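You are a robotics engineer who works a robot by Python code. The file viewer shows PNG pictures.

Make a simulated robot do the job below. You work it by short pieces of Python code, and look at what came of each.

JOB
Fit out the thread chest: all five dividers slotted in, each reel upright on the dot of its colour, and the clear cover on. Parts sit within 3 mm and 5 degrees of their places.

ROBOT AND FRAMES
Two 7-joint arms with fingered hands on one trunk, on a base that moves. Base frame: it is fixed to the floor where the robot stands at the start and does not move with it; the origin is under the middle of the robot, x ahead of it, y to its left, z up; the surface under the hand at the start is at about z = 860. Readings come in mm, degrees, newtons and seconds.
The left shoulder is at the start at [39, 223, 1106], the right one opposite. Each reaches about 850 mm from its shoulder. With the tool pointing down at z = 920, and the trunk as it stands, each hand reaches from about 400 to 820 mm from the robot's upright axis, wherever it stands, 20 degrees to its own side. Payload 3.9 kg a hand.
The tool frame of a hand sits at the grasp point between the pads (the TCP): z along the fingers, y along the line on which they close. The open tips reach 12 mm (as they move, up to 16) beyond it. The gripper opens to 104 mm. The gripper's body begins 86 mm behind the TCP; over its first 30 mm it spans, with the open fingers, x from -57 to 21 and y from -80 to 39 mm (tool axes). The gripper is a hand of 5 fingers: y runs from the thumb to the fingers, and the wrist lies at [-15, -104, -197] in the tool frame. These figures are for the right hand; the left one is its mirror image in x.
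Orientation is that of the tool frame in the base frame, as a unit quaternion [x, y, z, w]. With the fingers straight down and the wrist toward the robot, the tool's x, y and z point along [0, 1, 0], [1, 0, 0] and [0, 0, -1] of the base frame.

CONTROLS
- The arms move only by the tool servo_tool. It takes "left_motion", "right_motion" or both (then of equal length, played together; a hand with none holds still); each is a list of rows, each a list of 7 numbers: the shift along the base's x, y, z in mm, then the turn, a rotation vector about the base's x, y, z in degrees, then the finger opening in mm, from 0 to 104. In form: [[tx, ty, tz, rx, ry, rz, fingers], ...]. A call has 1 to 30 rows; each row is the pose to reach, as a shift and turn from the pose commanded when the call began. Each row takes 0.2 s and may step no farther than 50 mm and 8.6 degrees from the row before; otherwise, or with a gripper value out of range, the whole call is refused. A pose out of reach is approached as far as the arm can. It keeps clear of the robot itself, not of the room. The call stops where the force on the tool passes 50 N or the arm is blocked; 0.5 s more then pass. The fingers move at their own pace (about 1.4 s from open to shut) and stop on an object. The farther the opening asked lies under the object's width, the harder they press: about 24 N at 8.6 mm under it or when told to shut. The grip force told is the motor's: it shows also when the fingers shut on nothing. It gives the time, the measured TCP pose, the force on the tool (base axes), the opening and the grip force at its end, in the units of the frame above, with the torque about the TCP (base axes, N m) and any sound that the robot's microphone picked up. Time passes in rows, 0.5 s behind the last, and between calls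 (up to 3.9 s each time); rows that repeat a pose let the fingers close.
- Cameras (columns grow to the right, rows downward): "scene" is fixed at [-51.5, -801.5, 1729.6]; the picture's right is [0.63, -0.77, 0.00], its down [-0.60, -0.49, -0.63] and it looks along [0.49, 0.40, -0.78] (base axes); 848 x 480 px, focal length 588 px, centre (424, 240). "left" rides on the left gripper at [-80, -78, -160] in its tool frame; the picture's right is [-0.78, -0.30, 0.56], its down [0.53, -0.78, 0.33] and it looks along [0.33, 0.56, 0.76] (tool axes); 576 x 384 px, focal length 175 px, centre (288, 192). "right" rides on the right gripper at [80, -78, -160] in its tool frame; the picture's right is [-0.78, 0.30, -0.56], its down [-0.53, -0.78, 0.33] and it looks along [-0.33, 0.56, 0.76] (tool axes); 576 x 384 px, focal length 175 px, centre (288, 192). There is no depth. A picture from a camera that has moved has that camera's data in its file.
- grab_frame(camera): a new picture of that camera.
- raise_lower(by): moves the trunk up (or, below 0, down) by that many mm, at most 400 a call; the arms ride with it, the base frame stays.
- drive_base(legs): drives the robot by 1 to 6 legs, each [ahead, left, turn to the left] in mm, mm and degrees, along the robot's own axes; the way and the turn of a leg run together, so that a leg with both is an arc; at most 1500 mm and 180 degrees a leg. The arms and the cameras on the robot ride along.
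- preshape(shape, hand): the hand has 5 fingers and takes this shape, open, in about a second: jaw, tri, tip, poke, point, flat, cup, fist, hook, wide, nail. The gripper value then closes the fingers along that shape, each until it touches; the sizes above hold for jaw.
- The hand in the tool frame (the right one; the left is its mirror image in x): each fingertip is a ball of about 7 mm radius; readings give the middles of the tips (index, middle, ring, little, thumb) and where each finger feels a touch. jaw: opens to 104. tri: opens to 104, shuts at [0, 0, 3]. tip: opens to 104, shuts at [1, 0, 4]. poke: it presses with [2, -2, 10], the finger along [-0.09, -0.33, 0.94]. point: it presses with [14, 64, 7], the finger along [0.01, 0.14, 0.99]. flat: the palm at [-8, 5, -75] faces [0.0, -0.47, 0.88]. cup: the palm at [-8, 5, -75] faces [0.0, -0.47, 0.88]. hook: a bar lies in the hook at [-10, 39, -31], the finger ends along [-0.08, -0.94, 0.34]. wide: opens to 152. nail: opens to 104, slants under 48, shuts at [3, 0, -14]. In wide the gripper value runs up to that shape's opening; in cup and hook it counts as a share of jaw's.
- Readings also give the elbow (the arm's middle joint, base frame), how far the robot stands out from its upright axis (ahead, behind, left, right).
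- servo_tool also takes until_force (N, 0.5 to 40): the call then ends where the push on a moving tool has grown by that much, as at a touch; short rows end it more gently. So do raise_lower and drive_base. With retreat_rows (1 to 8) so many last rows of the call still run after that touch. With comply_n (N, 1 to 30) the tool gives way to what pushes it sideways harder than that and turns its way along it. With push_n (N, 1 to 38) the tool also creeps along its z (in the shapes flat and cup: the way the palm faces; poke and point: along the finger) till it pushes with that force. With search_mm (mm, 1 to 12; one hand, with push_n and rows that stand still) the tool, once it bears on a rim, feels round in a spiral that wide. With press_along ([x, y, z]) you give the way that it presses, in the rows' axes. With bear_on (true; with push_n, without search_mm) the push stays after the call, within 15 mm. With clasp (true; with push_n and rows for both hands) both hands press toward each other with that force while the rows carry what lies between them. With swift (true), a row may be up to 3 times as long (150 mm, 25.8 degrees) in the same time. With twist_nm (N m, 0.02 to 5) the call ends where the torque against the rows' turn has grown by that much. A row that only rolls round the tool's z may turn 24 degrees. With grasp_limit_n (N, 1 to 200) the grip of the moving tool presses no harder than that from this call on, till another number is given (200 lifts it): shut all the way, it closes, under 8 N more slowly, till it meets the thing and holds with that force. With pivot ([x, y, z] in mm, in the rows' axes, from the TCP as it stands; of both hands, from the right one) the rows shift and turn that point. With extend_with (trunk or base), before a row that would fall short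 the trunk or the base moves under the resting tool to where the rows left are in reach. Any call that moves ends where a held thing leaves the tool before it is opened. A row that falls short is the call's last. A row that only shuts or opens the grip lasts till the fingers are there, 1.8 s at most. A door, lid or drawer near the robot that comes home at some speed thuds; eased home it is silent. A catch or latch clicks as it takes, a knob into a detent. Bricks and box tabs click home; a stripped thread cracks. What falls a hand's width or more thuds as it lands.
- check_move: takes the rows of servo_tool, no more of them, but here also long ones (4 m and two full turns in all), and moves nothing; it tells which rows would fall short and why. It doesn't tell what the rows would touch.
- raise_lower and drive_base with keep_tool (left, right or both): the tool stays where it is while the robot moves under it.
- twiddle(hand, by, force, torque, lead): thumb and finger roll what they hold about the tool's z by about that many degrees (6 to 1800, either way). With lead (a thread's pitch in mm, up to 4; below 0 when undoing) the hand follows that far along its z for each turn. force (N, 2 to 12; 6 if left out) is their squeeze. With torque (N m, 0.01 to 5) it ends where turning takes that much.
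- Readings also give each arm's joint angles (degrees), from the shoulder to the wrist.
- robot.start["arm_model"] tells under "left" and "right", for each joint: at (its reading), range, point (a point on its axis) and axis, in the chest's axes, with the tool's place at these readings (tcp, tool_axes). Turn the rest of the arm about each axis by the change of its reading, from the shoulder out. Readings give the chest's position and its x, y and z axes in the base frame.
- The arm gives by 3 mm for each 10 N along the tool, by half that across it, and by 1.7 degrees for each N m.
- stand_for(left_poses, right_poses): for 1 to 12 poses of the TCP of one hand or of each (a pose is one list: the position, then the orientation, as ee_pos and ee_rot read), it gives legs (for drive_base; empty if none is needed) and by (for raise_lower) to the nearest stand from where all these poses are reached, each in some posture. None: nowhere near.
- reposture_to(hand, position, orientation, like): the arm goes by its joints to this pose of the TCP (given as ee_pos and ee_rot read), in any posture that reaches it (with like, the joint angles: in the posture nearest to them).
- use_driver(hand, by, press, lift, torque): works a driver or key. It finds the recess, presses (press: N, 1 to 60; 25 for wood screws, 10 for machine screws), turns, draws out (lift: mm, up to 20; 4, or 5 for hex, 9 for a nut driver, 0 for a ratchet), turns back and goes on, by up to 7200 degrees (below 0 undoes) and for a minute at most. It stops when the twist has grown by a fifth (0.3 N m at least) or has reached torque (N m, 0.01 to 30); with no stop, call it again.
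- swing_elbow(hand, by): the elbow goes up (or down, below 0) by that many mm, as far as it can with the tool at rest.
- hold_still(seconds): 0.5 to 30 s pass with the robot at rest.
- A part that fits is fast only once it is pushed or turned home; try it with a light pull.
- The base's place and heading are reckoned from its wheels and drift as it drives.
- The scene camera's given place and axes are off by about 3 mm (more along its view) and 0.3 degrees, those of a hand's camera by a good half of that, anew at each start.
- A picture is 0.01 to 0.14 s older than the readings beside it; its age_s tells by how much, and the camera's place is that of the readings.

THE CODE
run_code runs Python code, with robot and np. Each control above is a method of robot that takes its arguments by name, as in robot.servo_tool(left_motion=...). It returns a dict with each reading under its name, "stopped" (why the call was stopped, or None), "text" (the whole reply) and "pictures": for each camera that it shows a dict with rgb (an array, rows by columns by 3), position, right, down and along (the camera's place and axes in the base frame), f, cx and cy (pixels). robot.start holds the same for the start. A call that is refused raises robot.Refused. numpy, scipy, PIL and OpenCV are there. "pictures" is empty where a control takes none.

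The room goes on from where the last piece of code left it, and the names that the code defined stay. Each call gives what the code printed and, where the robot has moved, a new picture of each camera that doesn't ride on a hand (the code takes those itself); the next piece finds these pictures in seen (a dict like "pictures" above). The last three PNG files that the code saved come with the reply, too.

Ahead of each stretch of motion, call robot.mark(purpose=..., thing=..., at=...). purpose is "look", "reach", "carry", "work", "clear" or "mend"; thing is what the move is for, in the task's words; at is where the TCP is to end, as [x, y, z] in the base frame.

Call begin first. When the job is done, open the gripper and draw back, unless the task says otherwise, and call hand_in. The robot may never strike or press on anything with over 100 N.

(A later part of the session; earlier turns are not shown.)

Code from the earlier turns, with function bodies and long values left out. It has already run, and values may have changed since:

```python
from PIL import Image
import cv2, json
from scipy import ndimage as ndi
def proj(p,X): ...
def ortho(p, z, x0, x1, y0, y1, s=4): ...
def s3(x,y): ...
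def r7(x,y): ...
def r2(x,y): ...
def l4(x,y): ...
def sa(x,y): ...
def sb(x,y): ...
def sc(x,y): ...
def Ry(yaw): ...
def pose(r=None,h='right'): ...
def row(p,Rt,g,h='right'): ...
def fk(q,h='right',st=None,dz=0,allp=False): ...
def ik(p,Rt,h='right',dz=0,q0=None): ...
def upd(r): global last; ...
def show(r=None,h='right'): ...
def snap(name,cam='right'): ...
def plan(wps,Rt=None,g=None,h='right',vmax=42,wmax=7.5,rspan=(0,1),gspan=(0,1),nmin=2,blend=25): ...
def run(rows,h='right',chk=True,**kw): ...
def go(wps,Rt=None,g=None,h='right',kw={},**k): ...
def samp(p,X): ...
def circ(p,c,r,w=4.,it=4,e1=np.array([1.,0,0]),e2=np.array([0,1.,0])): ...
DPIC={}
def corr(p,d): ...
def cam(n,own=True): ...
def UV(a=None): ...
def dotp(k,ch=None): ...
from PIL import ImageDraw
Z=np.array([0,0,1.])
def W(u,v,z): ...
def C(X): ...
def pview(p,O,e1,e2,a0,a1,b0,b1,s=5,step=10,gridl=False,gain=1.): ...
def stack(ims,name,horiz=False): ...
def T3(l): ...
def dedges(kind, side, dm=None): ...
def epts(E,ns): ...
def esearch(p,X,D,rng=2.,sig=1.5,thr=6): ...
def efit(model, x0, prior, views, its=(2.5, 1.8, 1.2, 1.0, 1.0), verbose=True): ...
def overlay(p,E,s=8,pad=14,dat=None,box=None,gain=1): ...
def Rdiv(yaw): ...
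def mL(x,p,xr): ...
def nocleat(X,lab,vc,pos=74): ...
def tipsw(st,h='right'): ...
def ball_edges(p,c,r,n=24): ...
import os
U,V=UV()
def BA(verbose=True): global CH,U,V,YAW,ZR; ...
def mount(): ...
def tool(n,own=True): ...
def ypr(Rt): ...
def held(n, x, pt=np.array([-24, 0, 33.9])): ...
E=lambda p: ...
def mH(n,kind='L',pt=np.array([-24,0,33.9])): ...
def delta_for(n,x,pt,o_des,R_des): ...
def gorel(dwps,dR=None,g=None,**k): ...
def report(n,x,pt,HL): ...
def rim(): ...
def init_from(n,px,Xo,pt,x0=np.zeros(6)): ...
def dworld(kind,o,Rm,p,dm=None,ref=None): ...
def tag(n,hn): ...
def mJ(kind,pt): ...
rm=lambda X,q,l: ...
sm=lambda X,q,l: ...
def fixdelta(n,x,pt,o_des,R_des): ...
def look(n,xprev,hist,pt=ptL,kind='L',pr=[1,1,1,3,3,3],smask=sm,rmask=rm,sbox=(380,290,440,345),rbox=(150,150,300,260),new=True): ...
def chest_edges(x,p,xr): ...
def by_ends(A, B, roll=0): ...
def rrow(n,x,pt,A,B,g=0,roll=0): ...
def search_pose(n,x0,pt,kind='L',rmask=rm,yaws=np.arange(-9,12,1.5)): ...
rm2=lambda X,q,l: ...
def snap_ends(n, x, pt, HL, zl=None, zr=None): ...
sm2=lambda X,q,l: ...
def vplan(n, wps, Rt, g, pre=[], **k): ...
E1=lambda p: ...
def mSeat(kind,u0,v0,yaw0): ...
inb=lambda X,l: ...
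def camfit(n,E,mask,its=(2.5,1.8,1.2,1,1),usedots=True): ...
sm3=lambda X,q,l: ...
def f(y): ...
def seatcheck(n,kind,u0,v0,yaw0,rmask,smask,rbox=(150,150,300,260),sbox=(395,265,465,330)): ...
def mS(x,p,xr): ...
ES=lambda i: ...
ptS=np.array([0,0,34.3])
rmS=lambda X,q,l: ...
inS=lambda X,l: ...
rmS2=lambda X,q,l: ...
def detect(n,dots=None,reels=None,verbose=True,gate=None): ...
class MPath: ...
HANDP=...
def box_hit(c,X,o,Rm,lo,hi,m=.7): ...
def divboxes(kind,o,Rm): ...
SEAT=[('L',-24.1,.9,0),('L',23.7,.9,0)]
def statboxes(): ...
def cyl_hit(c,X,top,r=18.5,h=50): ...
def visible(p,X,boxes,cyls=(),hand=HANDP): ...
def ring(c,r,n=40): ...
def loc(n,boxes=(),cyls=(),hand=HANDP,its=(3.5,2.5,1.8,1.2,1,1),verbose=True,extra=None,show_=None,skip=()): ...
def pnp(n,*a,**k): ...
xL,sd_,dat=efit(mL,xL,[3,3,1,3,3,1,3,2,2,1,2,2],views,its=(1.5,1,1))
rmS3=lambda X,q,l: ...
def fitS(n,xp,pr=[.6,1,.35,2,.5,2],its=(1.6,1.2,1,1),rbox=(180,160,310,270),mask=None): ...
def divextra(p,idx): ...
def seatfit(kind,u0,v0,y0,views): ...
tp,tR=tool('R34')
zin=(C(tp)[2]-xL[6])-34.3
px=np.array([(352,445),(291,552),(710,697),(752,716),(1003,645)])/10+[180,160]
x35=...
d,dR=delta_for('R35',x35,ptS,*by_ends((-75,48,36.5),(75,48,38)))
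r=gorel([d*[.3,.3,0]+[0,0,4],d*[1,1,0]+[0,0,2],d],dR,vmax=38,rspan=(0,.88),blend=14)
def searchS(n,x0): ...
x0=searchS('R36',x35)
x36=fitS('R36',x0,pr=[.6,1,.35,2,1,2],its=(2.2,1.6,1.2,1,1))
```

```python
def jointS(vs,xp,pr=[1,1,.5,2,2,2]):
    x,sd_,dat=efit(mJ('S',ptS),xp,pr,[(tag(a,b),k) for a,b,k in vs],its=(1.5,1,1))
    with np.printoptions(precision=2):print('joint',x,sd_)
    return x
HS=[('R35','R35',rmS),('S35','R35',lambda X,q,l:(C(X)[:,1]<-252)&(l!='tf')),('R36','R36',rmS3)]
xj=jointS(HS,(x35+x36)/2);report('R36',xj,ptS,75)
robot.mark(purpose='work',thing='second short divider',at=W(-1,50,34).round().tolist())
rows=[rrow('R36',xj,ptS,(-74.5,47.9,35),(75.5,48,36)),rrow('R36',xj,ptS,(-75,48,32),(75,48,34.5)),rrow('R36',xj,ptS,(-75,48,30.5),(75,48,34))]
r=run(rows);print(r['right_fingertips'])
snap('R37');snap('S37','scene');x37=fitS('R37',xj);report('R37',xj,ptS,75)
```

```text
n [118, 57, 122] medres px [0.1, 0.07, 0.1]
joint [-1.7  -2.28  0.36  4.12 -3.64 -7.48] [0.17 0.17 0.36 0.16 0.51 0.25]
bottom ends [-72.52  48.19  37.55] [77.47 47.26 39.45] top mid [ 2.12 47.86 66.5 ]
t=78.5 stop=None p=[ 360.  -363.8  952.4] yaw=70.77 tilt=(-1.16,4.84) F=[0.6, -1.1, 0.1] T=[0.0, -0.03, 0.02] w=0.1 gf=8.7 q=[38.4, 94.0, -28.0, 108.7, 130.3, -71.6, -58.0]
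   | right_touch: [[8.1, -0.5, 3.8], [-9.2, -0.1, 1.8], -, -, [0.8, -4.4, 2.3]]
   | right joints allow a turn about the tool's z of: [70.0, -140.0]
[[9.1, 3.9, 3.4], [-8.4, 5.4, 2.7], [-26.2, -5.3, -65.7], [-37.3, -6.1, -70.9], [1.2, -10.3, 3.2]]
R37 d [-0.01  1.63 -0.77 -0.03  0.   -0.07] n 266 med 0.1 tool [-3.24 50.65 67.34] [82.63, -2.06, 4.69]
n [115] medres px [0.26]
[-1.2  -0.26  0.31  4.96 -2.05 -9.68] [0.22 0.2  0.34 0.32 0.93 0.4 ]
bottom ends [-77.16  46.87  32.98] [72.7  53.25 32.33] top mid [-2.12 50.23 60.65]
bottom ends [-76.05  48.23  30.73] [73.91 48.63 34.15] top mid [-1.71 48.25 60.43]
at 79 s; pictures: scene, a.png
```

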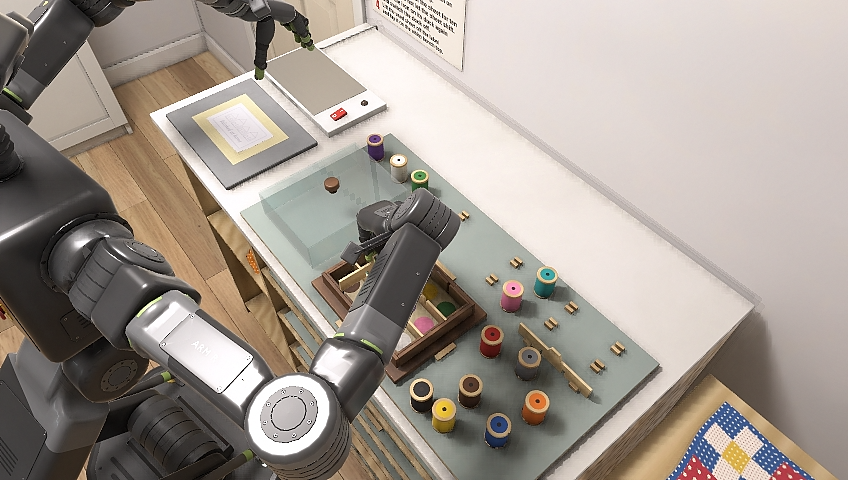

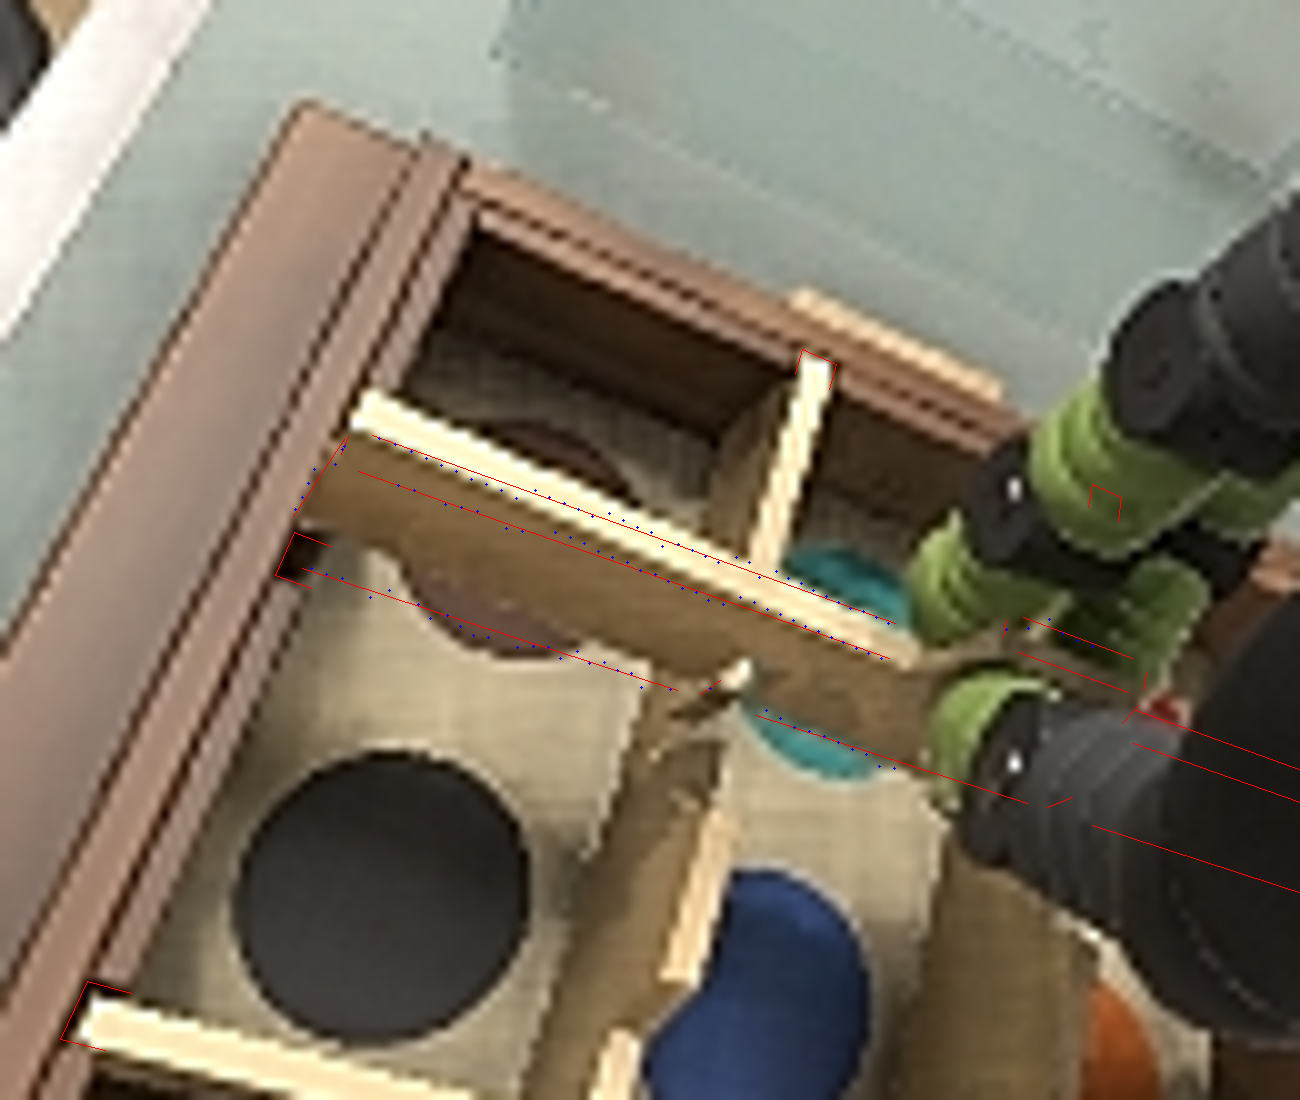

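```python
x0=searchS('R37',np.array([-1.2,-1.5,.36,4,-3.3,0]));print(x0)
x37=fitS('R37',x0,pr=[.6,1,.35,2,.4,2],its=(2.2,1.6,1.2,1,1))
rows=[rrow('R37',x37,ptS,(-75,48,30.5),(75,48,34))]*6
print(np.array(rows[0]))
r=run(rows);print(r['right_fingertips'])
snap('R38');snap('S38','scene');loc('R38',divboxes('S',*held('R38',x37,ptS)))
x0=searchS('R38',x37);print(x0)
x38=fitS('R38',x0,pr=[.6,1,.35,2,.4,2],its=(2.2,1.6,1.2,1,1))
```

```text
[-1.2 -1.5  0.4  4.5 -3.3 -5.8]
R37 d [-0.04  1.62 -0.77 -0.03  0.01 -0.08] n 267 med 0.099 tool [-3.26 50.66 67.33] [82.64, -2.06, 4.69]
n [122] medres px [0.06]
[-1.13 -2.12  0.35  3.04 -1.99 -5.22] [0.22 0.17 0.33 0.24 0.67 0.28]
bottom ends [-77.57  52.02  32.97] [72.34 46.68 31.99] top mid [-2.46 48.62 60.47]
[ 1.4 -0.8 -0.3 -1.8 -1.3  2.   0. ]
t=79.8 stop=None p=[ 361.4 -365.5  951.8] yaw=72.83 tilt=(0.14,3.22) F=[0.5, -1.0, -0.2] T=[-0.02, 0.01, -0.02] w=0.1 gf=8.2 q=[38.7, 93.1, -27.1, 109.0, 128.3, -72.8, -58.9]
   | right_mean force: [-0.06, -0.25, -0.38]
   | right_touch: [[8.8, -1.5, 3.8], [-9.6, -0.1, 2.0], -, -, [0.7, -4.7, 3.7]]
   | right joints allow a turn about the tool's z of: [60.0, -140.0]
[[9.1, 3.9, 3.4], [-8.4, 5.4, 2.7], [-26.2, -5.3, -65.7], [-37.3, -6.1, -70.9], [1.2, -10.3, 3.2]]
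R38 d [-0.08  0.55  0.54  0.04  0.17 -0.03] n 275 med 0.098 tool [-1.54 49.59 67.44] [84.75, -0.5, 3.29]
[-1.1 -2.1  0.3  3.  -2.  -6.1]
R38 d [-0.08  0.53  0.56  0.03  0.16 -0.04] n 275 med 0.099 tool [-1.54 49.6  67.42] [84.75, -0.49, 3.28]
n [125] medres px [0.07]
[-1.11 -2.09  0.39  2.85  0.44 -5.98] [0.2  0.17 0.34 0.22 0.76 0.32]
bottom ends [-76.24  46.68  33.97] [73.72 48.76 31.24] top mid [-0.74 47.5  60.6 ]
at 80 s; pictures: scene, a.png
```

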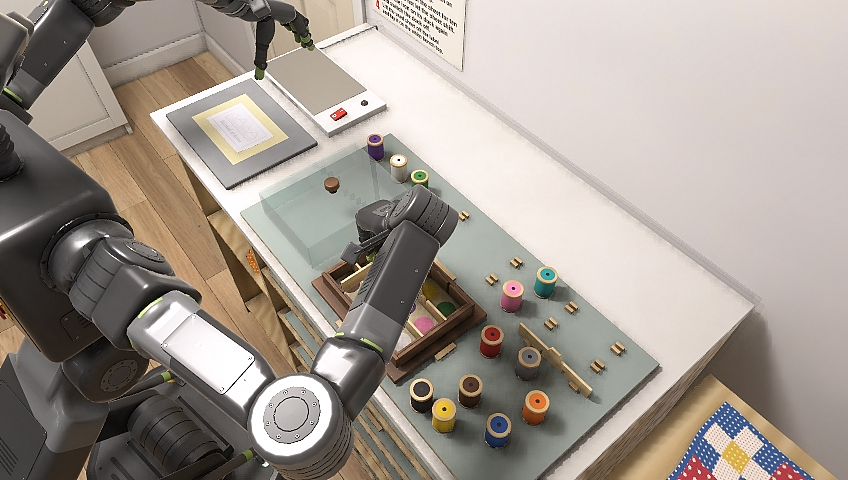

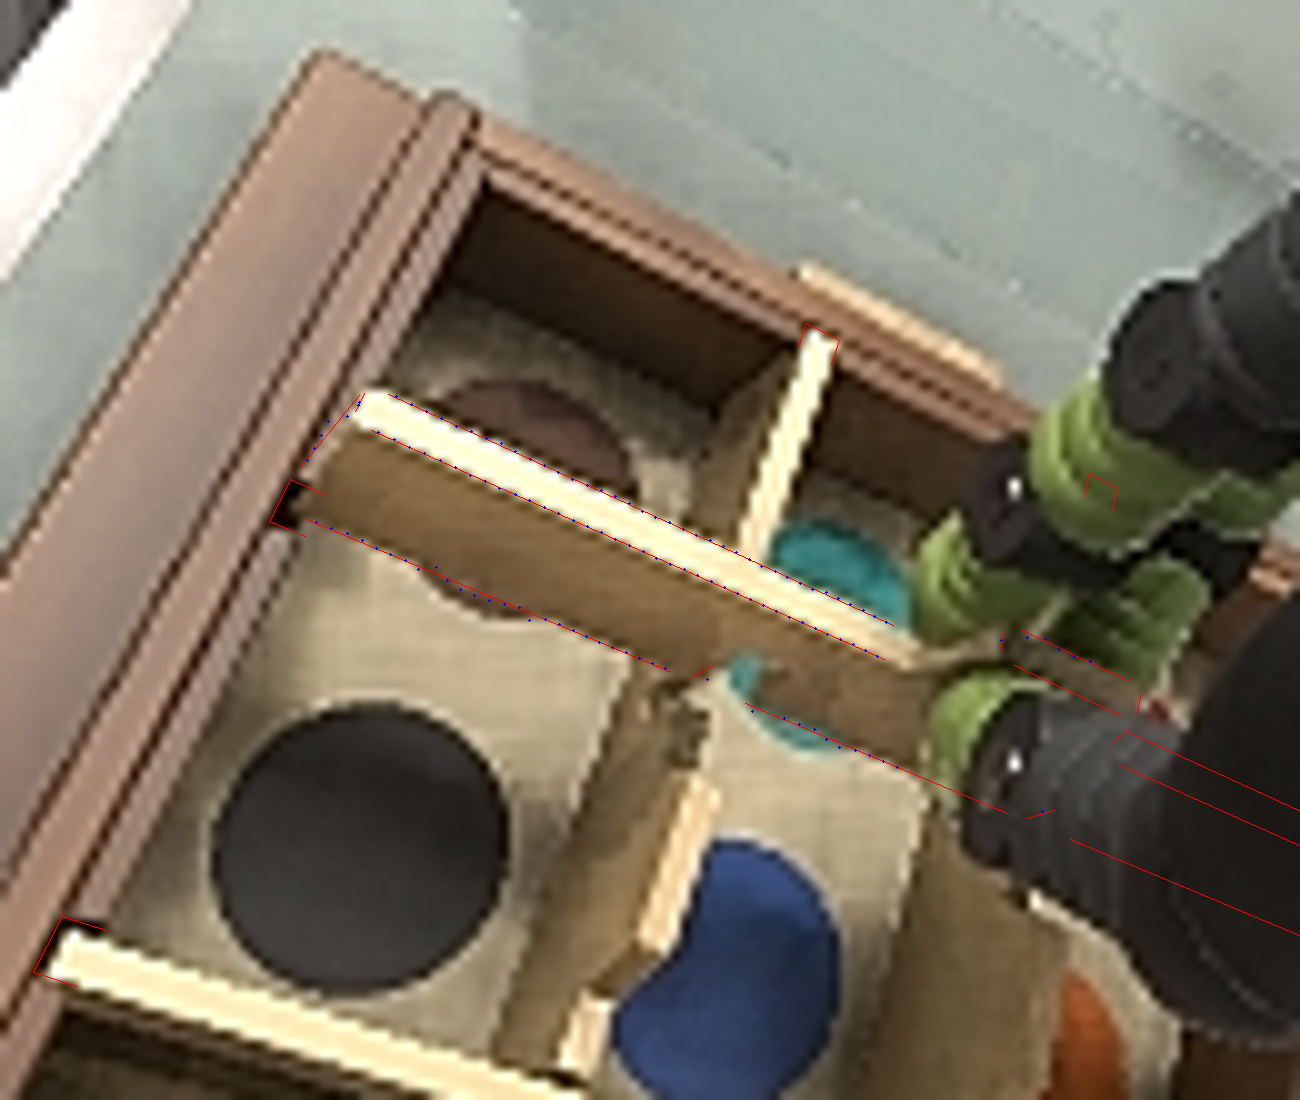

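```python
def fixfit(n,xp,pi,z=None):
    x0=np.array(xp,float);x0[5]+=(x0[4]-pi)*.35;x0[4]=pi
    if z is not None:x0[2]=z
    idx=[0,1,3,5];full=lambda y:np.array([y[0],y[1],x0[2],y[2],pi,y[3]])
    m=mJ('S',ptS)
    y,sd_,dat=efit(lambda y,p,yr:m(full(y),p,full(yr)),x0[idx],[1,1,2,2],[(tag(n,n),lambda X,q,l:rmS3(X,q,l)&(l!='end'))],its=(1.5,1,1),verbose=False)
    return full(y)
ims=[]
for n,x in[('R35',x35),('R37',fixfit('R37',x37,-3.3)),('R38',fixfit('R38',x38,-3.3)),('R38',fixfit('R38',x38,-.5))]:
    with np.printoptions(precision=2):print(n,x,end=' ')
    report(n,x,ptS,75)
    o,Rm=held(n,x,ptS);im=pview(cam(n),o+Rm[:,1]*2,-Rm[:,0],Rm[:,2],-84,16,-4,44,7,step=4,gridl=False,gain=1.3);dr=ImageDraw.Draw(im)
    for poly in([(-75,0),(-75,28),(-13,28),(-9,40),(9,40)],[(-75,0),(-26.6,0),(-26.6,14),(-21.4,14),(-21.4,0),(10,0)]):
        dr.line([((a+84)*7,(44-b)*7) for a,b in poly],fill=(255,0,0))
    ims.append(im)
stack(ims[:2],'t1.png',True);stack(ims[2:],'t2.png',True);stack([Image.open('t1.png'),Image.open('t2.png')],'a.png');os.remove('t1.png');os.remove('t2.png')
```

```text
R35 [-1.78 -2.29  0.42  4.01 -3.6  -7.58] bottom ends [ 194.26 -168.78   48.35] [ 214.4 -317.2   56.5] top mid [ 206.12 -241.22   80.31]
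R37 [-0.95 -2.07  0.35  3.21 -3.3  -4.75] bottom ends [-76.93  52.62  31.32] [72.9  45.88 33.67] top mid [-2.48 48.66 60.49]
R38 [-1.04 -2.06  0.39  2.99 -3.3  -4.42] bottom ends [-74.02  48.7   29.18] [75.8  46.41 36.09] top mid [-0.4  47.49 60.61]
R38 [-1.14 -2.05  0.39  2.9  -0.5  -5.61] bottom ends [-75.66  47.18  32.75] [74.33 48.21 32.45] top mid [-0.61 47.52 60.6 ]
at 80 s; pictures: a.png
```

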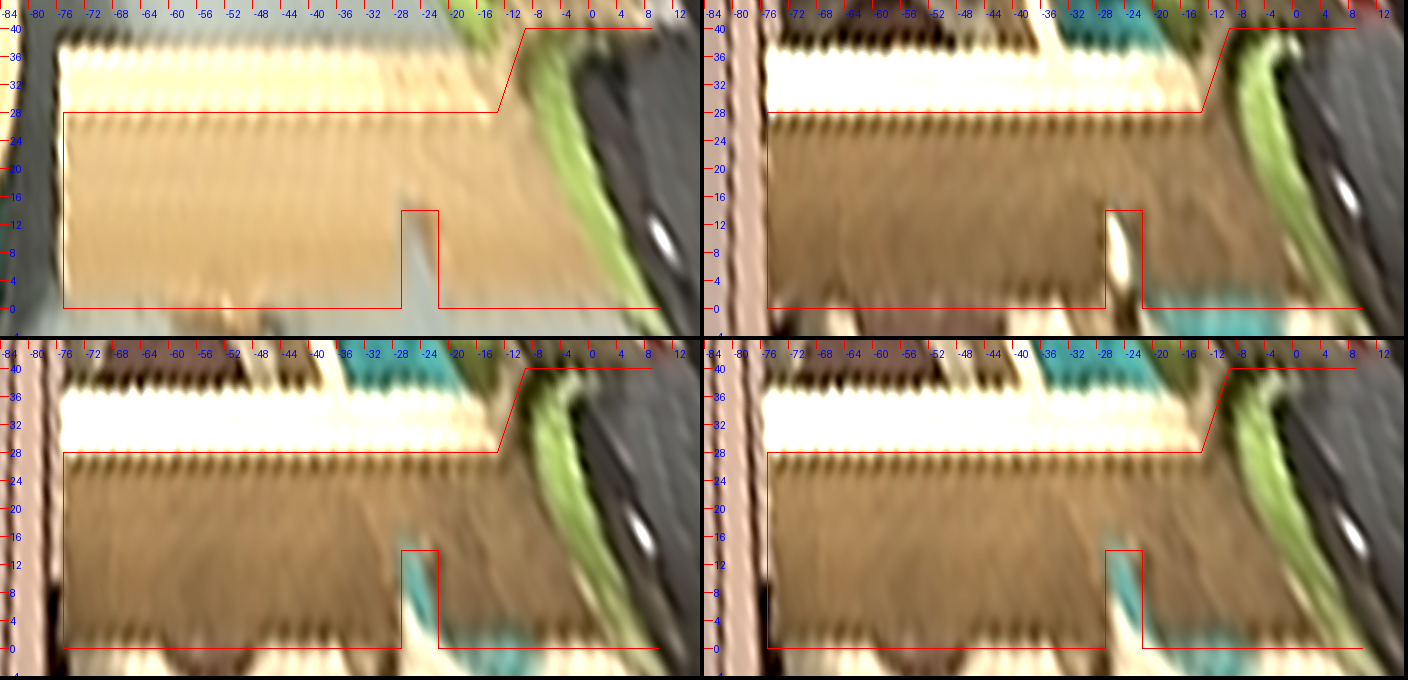

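```python
xs=fixfit('R38',x38,-1.8);report('R38',xs,ptS,75)
rows=[rrow('R38',xs,ptS,(-75,48,29),(75,47.8,33.5)),rrow('R38',xs,ptS,(-75,48,27),(75,48,32.3)),rrow('R38',xs,ptS,(-75,48,24.8),(75,48,30.8))]
r=run(rows);print(r['right_fingertips'])
snap('R39');snap('S39','scene');x39=fitS('R39',xs,pr=[.6,1,.35,2,.4,2],its=(2.2,1.6,1.2,1,1));report('R39',fixfit('R39',x39,-1.8),ptS,75)
```

```text
bottom ends [-74.83  47.86  31.09] [75.14 47.33 34.12] top mid [-0.42 47.5  60.6 ]
t=80.9 stop=None p=[ 361.  -364.3  946.6] yaw=72.87 tilt=(1.11,2.73) F=[-0.2, 1.3, -0.8] T=[0.0, 0.04, -0.01] w=0.1 gf=7.3 q=[38.2, 94.5, -28.4, 110.2, 128.6, -70.1, -60.4]
   | right_touch: [[9.2, -1.3, 4.0], [-8.4, -0.6, 2.2], -, -, [1.1, -5.2, 3.5]]
   | right joints allow a turn about the tool's z of: [60.0, -140.0]
[[9.1, 3.9, 3.4], [-8.4, 5.4, 2.7], [-26.2, -5.3, -65.7], [-37.3, -6.1, -70.9], [1.2, -10.3, 3.2]]
R39 d [-0.18  0.9   0.33  0.06  0.17 -0.04] n 261 med 0.1 tool [-2.08 50.19 61.78] [84.79, 0.64, 2.96]
n [120] medres px [0.07]
[-1.07 -2.15  0.29  2.91 -1.67 -5.22] [0.2  0.18 0.36 0.21 0.41 0.2 ]
bottom ends [-74.86  48.02  24.26] [75.03 47.87 29.96] top mid [-0.97 47.96 55.09]
bottom ends [-74.61  48.09  24.1 ] [75.27 47.78 30.13] top mid [-0.8  47.97 55.09]
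at 81 s; pictures: scene, a.png
```

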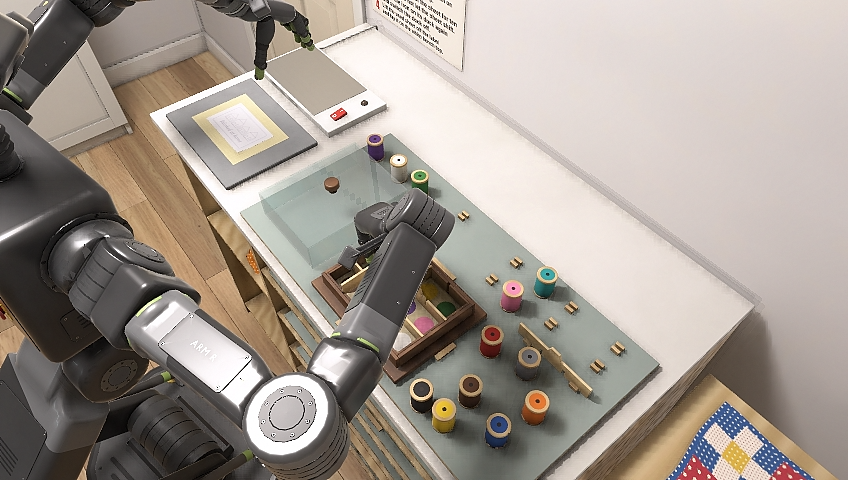

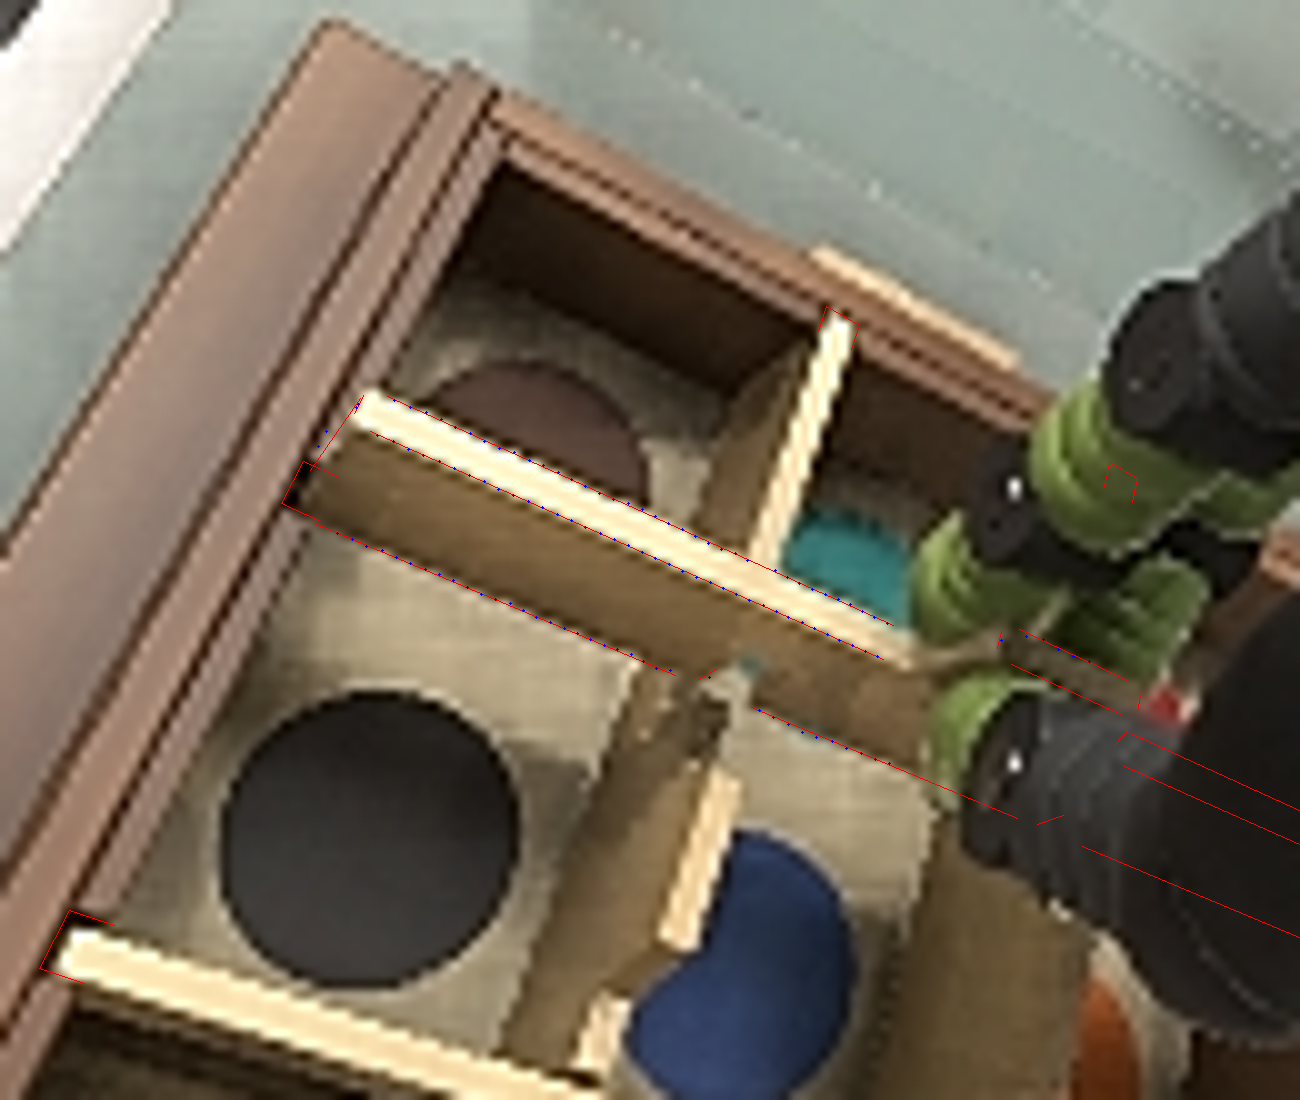

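```python
rows=[rrow('R39',x39,ptS,(-75,48,24),(74.9,48,28.3)),rrow('R39',x39,ptS,(-75,48,23),(75,48,25.5)),rrow('R39',x39,ptS,(-75,48,21.5),(75,48,22.5)),rrow('R39',x39,ptS,(-75,48,20),(75,48,20))]
r=run(rows,until_force=2.5);print(r['right_fingertips'])
snap('R40');snap('S40','scene');x40=fitS('R40',x39,pr=[.6,1,.35,2,1.5,2],its=(2.2,1.6,1.2,1,1));report('R40',fixfit('R40',x40,-1.7),ptS,75)
```

```text
t=82.5 stop=stopped in row 4 (right hand): the force on the tool changed by as much as was asked; the commanded pose now lies on the row's line, as far along as the tool got p=[ 361.6 -365.2  942.6] yaw=72.81 tilt=(-0.85,2.79) F=[-1.9, -0.2, 0.4] T=[-0.02, 0.01, 0.03] w=0.2 gf=7.7 q=[38.1, 92.0, -27.4, 108.8, 126.9, -72.9, -58.4]
   | right_touch: [[9.2, -1.0, 4.6], [-9.3, -0.4, 2.1], -, -, [1.0, -4.8, 2.8]]
   | right joints allow a turn about the tool's z of: [60.0, -140.0]
   | stopped in row 4 (right hand): the force on the tool changed by as much as was asked; the commanded pose now lies on the row's line, as far along as the tool got
[[9.1, 3.9, 3.4], [-8.4, 5.4, 2.7], [-26.2, -5.3, -65.7], [-37.3, -6.1, -70.9], [1.2, -10.3, 3.2]]
R40 d [-1.37  0.58 -0.32  0.06  0.11 -0.01] n 276 med 0.1 tool [-1.46 50.32 57.11] [84.73, -1.35, 2.64]
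n [121] medres px [0.07]
[-0.69 -2.18  0.22  2.4  -1.65 -6.09] [0.23 0.17 0.34 0.2  0.71 0.29]
bottom ends [-75.84  47.1   22.2 ] [74.14 49.33 22.76] top mid [-0.95 48.12 50.48]
bottom ends [-75.86  47.11  22.14] [74.12 49.31 22.82] top mid [-1.   48.13 50.48]
at 83 s; pictures: scene, a.png
```

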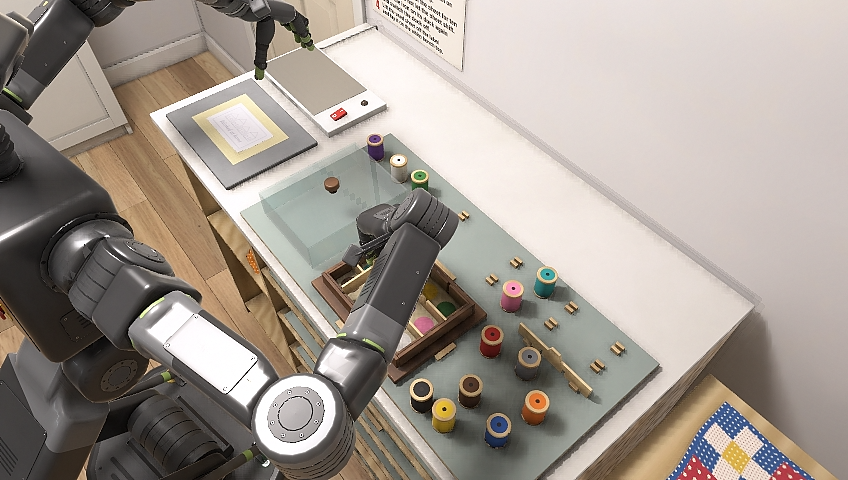

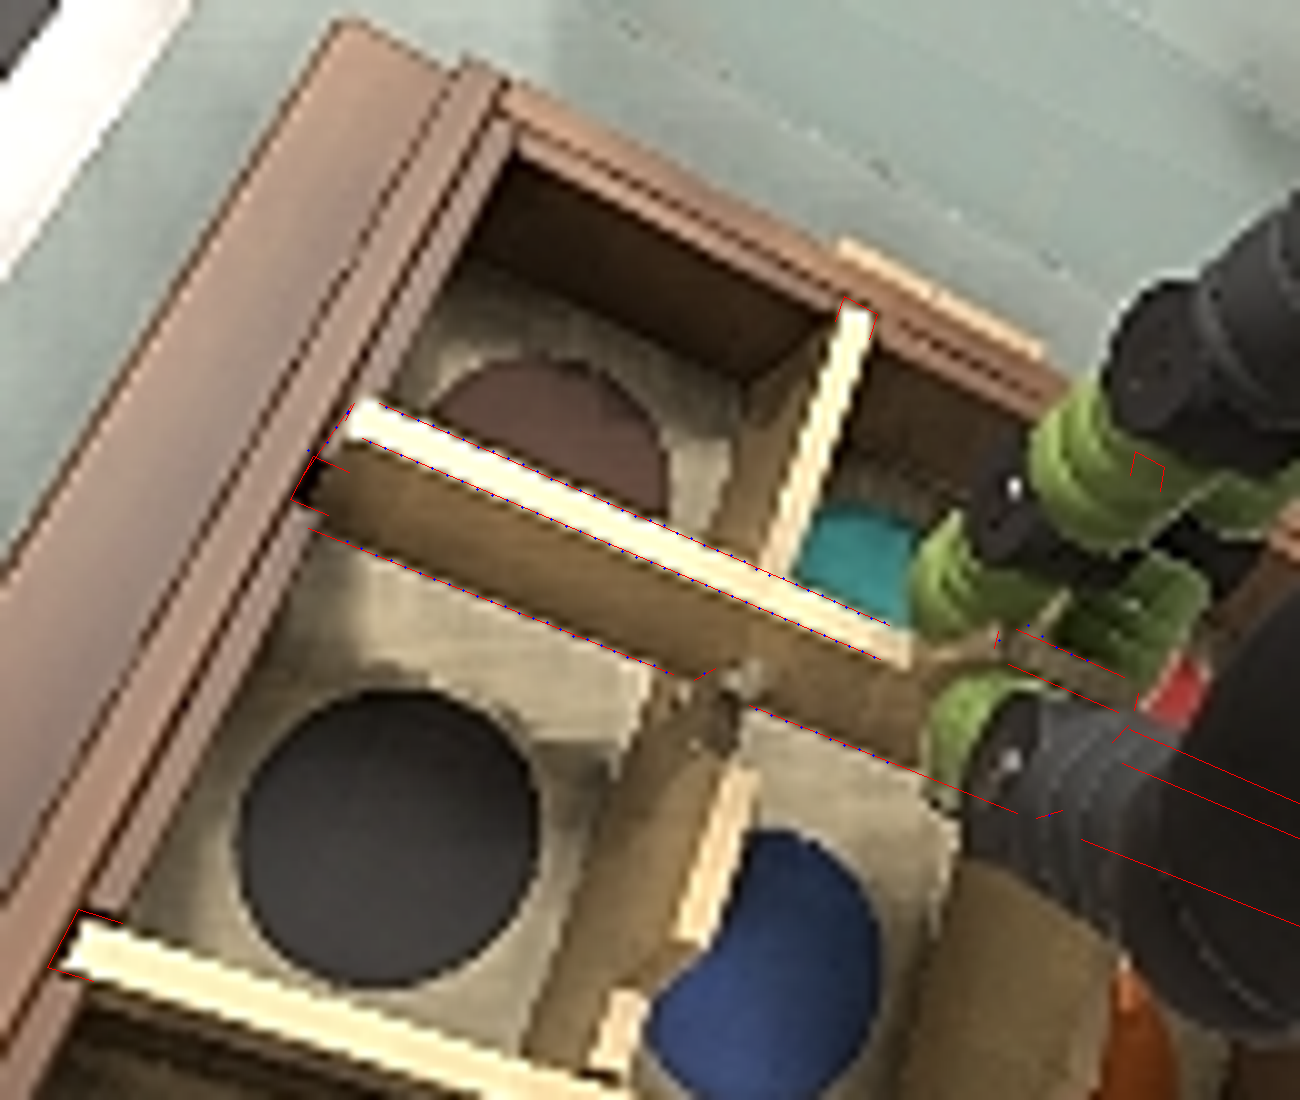

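```python
d=-.8*U-.2*V
rows=[[*(d-z*Z),0,0,0,0] for z in(1,3.5,6,8,9.5,11,14,17,20,22.5,24.5)]
r=run(rows,until_force=3.5);print(r['right_fingertips'])
snap('R41');snap('S41','scene')
mseat=lambda X,q,l:rmS3(X,q,l)&~((l=='bot')&(C(X)[:,0]>-34))&(l!='slot')&(l!='end')
x41=fitS('R41',x40,pr=[.6,1,.35,2,1.5,2],its=(2.2,1.6,1.2,1,1),mask=mseat)
```

```text
t=84.2 stop=stopped in row 6 (right hand): the force on the tool changed by as much as was asked; the commanded pose now lies on the row's line, as far along as the tool got p=[ 358.8 -365.5  936. ] yaw=72.83 tilt=(-0.85,2.79) F=[0.4, 0.2, -0.2] T=[0.0, 0.0, -0.02] w=0.9 gf=8.2 q=[37.3, 92.7, -28.4, 109.3, 127.2, -71.3, -59.4]
   | right_touch: [[9.2, -0.8, 4.8], [-8.9, -0.2, 1.9], -, -, [1.5, -4.7, 2.3]]
   | right joints allow a turn about the tool's z of: [60.0, -140.0]
   | stopped in row 6 (right hand): the force on the tool changed by as much as was asked; the commanded pose now lies on the row's line, as far along as the tool got
[[9.1, 3.9, 3.4], [-9.1, 4.6, 2.1], [-26.2, -5.3, -65.7], [-37.3, -6.1, -70.9], [-0.7, -10.0, 2.1]]
R41 d [-0.06  0.35 -0.7  -0.09  0.04  0.05] n 268 med 0.098 tool [-2.84 50.48 50.15] [84.73, -1.37, 2.63]
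n [103] medres px [0.01]
[-1.2  -2.06  0.23  2.41 -2.15 -6.89] [0.26 0.17 0.34 0.25 1.29 0.52]
bottom ends [-76.37  46.28  14.58] [73.55 50.57 16.43] top mid [-1.75 48.35 43.5 ]
at 84 s; pictures: scene, a.png
```

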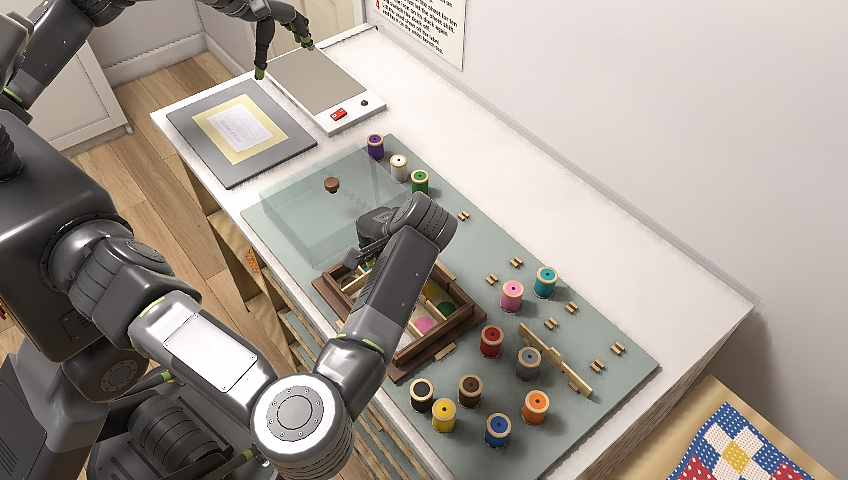

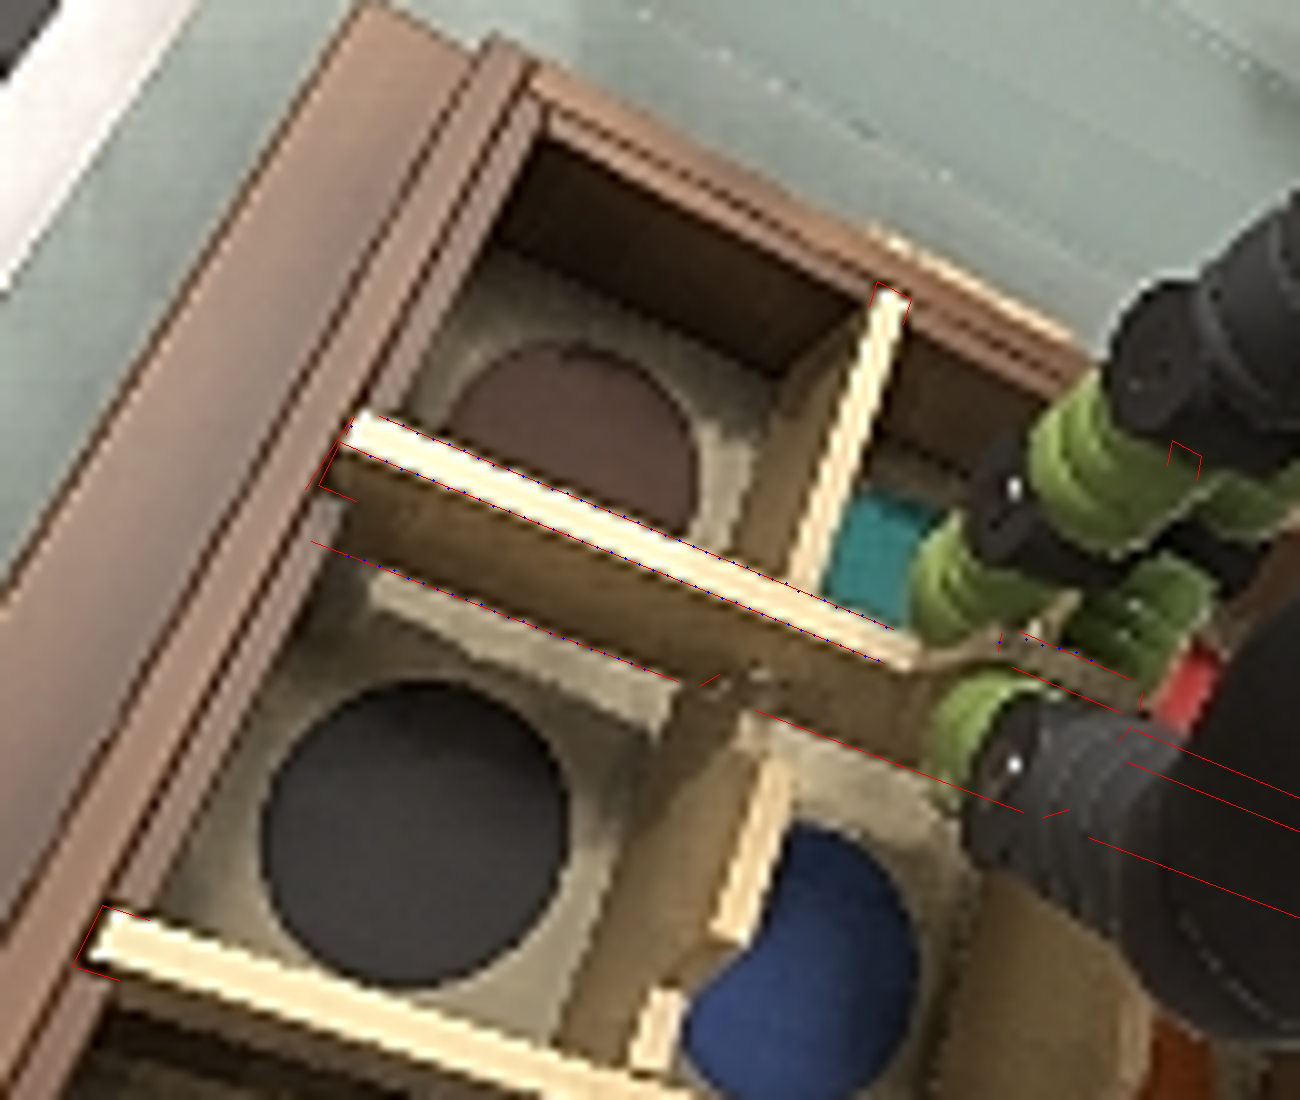

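```python
for pi in(-2,-3.5,-4.5,-5.5,-6.5):
    x=fixfit('R41',x41,pi)
    with np.printoptions(precision=2):print(x,end=' ')
    report('R41',x,ptS,75)
ims=[]
for pi in(-2,-5.5):
    x=fixfit('R41',x41,pi);ps=tag('S41','R41');ims.append(overlay(ps,mJ('S',ptS)(x,ps,x)+rim(),14,box=(330,255,378,310)))
stack(ims,'b.png',True)
ims=[]
for pi in(-2,-5.5):
    x=fixfit('R41',x41,pi);n='R41'
    o,Rm=held(n,x,ptS);im=pview(cam(n),o+Rm[:,1]*2,-Rm[:,0],Rm[:,2],-84,16,-4,44,12,step=4,gridl=False,gain=1.8);dr=ImageDraw.Draw(im)
    for poly in([(-75,0),(-75,28),(-13,28),(-9,40),(9,40)],[(-75,0),(-26.6,0),(-26.6,14),(-21.4,14),(-21.4,0),(10,0)]):
        dr.line([((a+84)*12,(44-b)*12) for a,b in poly],fill=(255,0,0))
    ims.append(im)
stack(ims,'a.png')
```

```text
[-1.32 -2.05  0.23  2.58 -2.   -6.92] bottom ends [-76.35  46.13  14.78] [73.58 50.51 16.22] top mid [-1.66 48.33 43.5 ]
[-1.35 -2.05  0.23  2.59 -3.5  -6.31] bottom ends [-75.41  46.92  12.86] [74.47 49.63 18.18] top mid [-1.46 48.32 43.5 ]
[-1.27 -2.01  0.23  2.63 -4.5  -5.96] bottom ends [-74.85  47.4   11.6 ] [74.94 49.14 19.5 ] top mid [-1.43 48.35 43.51]
[-1.13 -2.02  0.23  2.64 -5.5  -5.55] bottom ends [-74.32  47.91  10.34] [75.31 48.55 20.83] top mid [-1.46 48.35 43.52]
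[-0.88 -2.02  0.23  2.64 -6.5  -5.18] bottom ends [-73.88  48.4    9.1 ] [75.55 48.02 22.18] top mid [-1.61 48.36 43.53]
at 84 s; pictures: b.png, a.png
```

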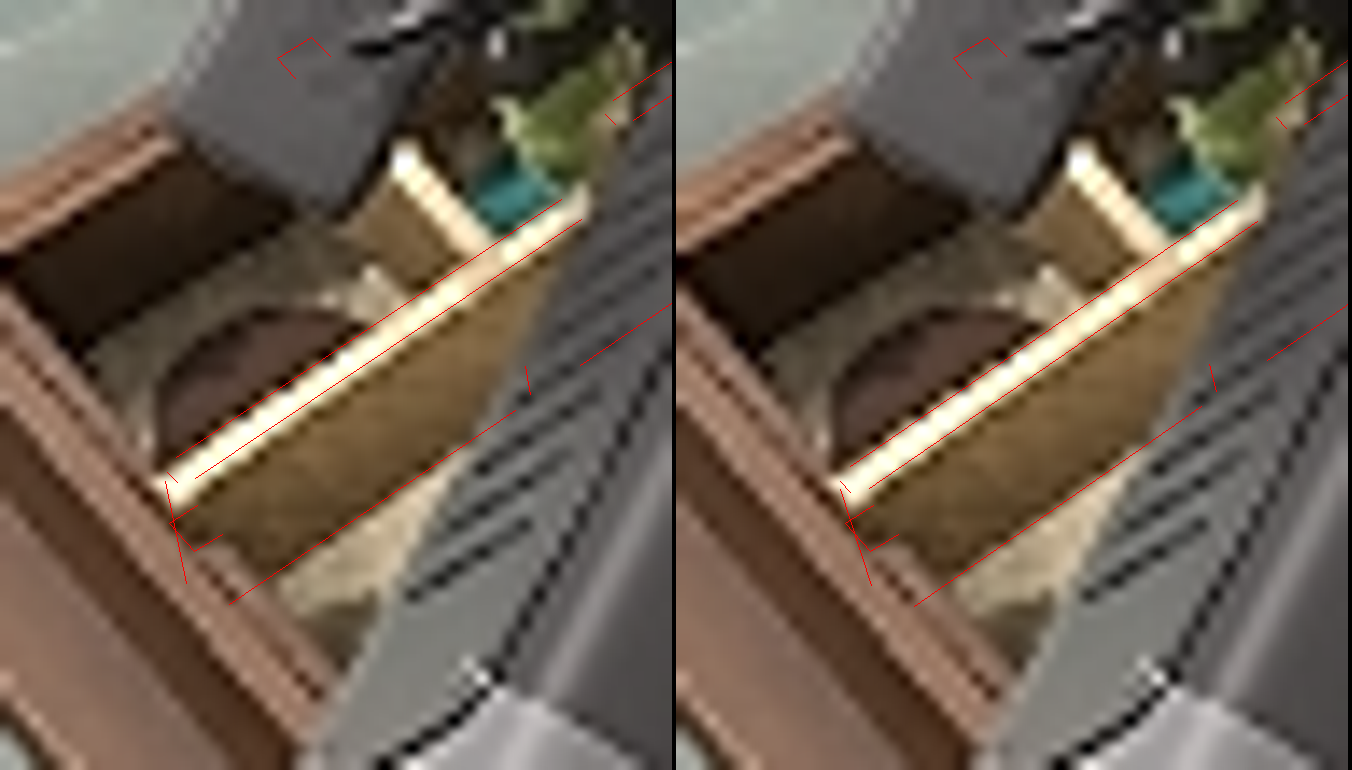

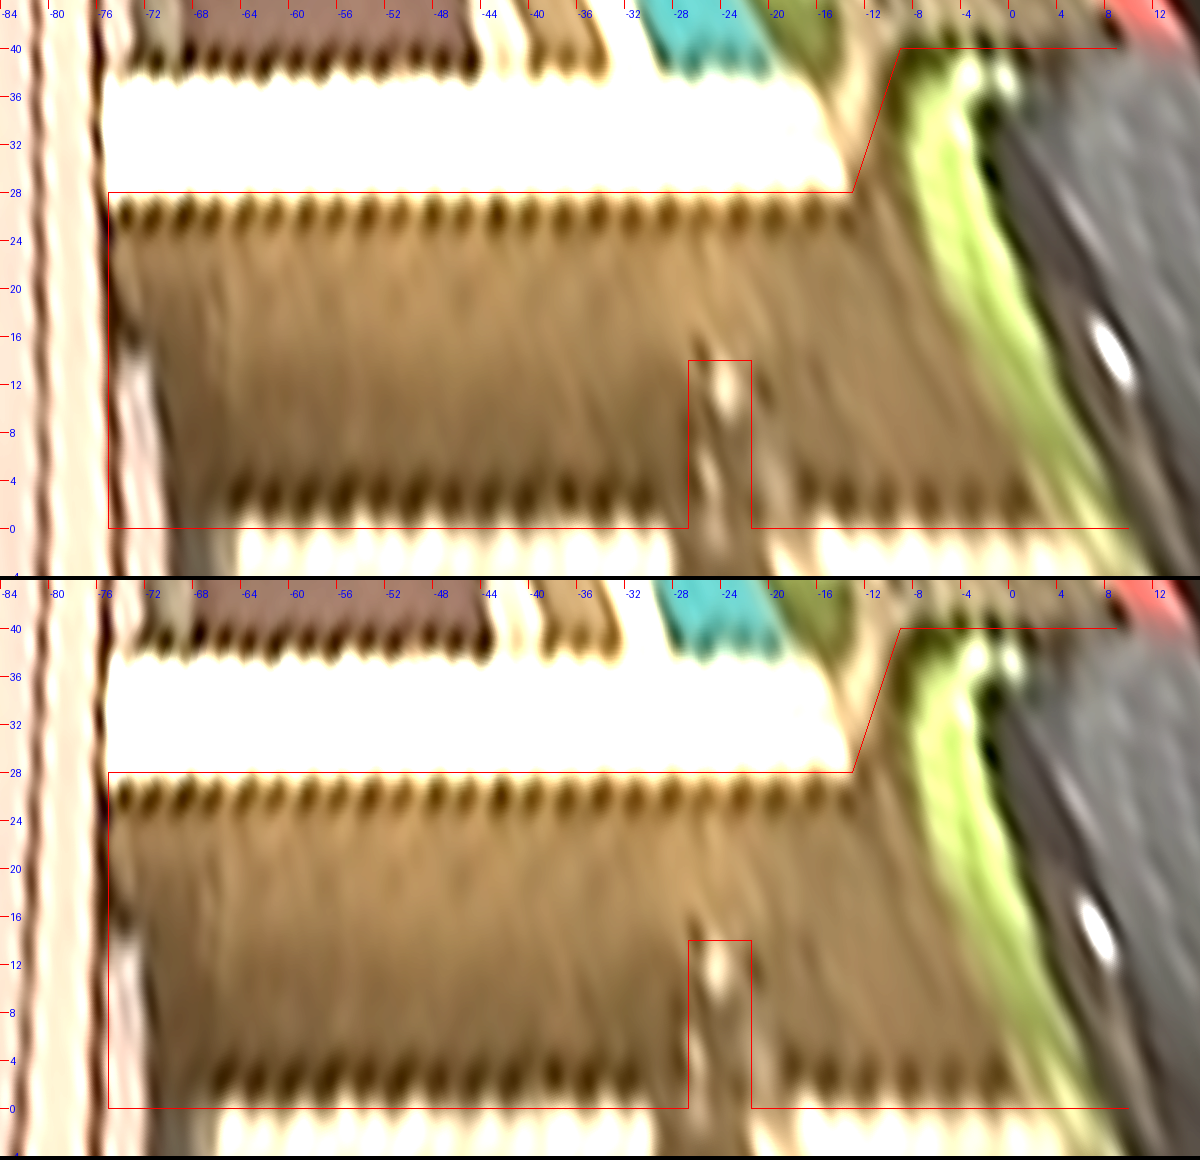

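```python
xs=fixfit('R41',x41,-5.7);report('R41',xs,ptS,75)
rows=[rrow('R41',xs,ptS,(-74.7,48,13.3),(75.2,48.1,19)),rrow('R41',xs,ptS,(-75,47.9,16),(75,47.9,16.5))]
for z in(14.5,13,11,8,5,2,0,-2):rows.append(rrow('R41',xs,ptS,(-75,47.9,z),(75,47.9,z)))
r=run(rows,until_force=3.5);print(r['right_fingertips'])
snap('R42');snap('S42','scene')
x42=fitS('R42',xs,pr=[.6,1,.35,2,1.5,2],its=(2.2,1.6,1.2,1,1),mask=mseat)
for pi in(-4.5,-5.5,-6.5):report('R42',fixfit('R42',x42,pi),ptS,75)
```

```text
bottom ends [-74.22  48.02  10.09] [75.38 48.46 21.1 ] top mid [-1.48 48.36 43.52]
t=86.8 stop=None p=[ 361.6 -364.9  918.4] yaw=72.48 tilt=(-4.83,3.98) F=[0.5, 0.2, 1.4] T=[-0.02, 0.04, -0.01] w=1.0 gf=7.8 q=[36.8, 87.8, -27.9, 105.9, 124.9, -75.9, -57.3]
   | right_touch: [[9.1, -0.7, 4.0], [-9.4, 0.1, 2.0], -, -, [2.0, -5.2, 3.1]]
   | right joints allow a turn about the tool's z of: [60.0, -140.0]
[[9.1, 3.9, 3.4], [-9.0, 6.4, 2.4], [-26.2, -5.3, -65.7], [-37.3, -6.1, -70.9], [-0.7, -10.0, 2.1]]
R42 d [-0.04  1.15 -0.74 -0.03 -0.04 -0.07] n 257 med 0.1 tool [-0.9  50.12 33.85] [84.53, -5.64, 2.96]
n [97] medres px [0.1]
[-1.39 -1.87  0.12  3.25 -4.51 -5.9 ] [0.52 0.2  0.37 0.32 1.91 0.8 ]
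bottom ends [-75.46  47.07   0.9 ] [74.5  48.66 -2.47] top mid [ 0.15 48.09 27.21]
bottom ends [-75.17  47.07   0.89] [74.78 48.77 -2.51] top mid [ 0.43 48.13 27.18]
bottom ends [-74.83  47.61  -0.39] [75.17 48.15 -1.2 ] top mid [ 0.32 48.11 27.2 ]
bottom ends [-74.05  48.11  -1.7 ] [75.94 47.54  0.08] top mid [ 0.61 48.12 27.19]
at 87 s; pictures: scene, a.png
```

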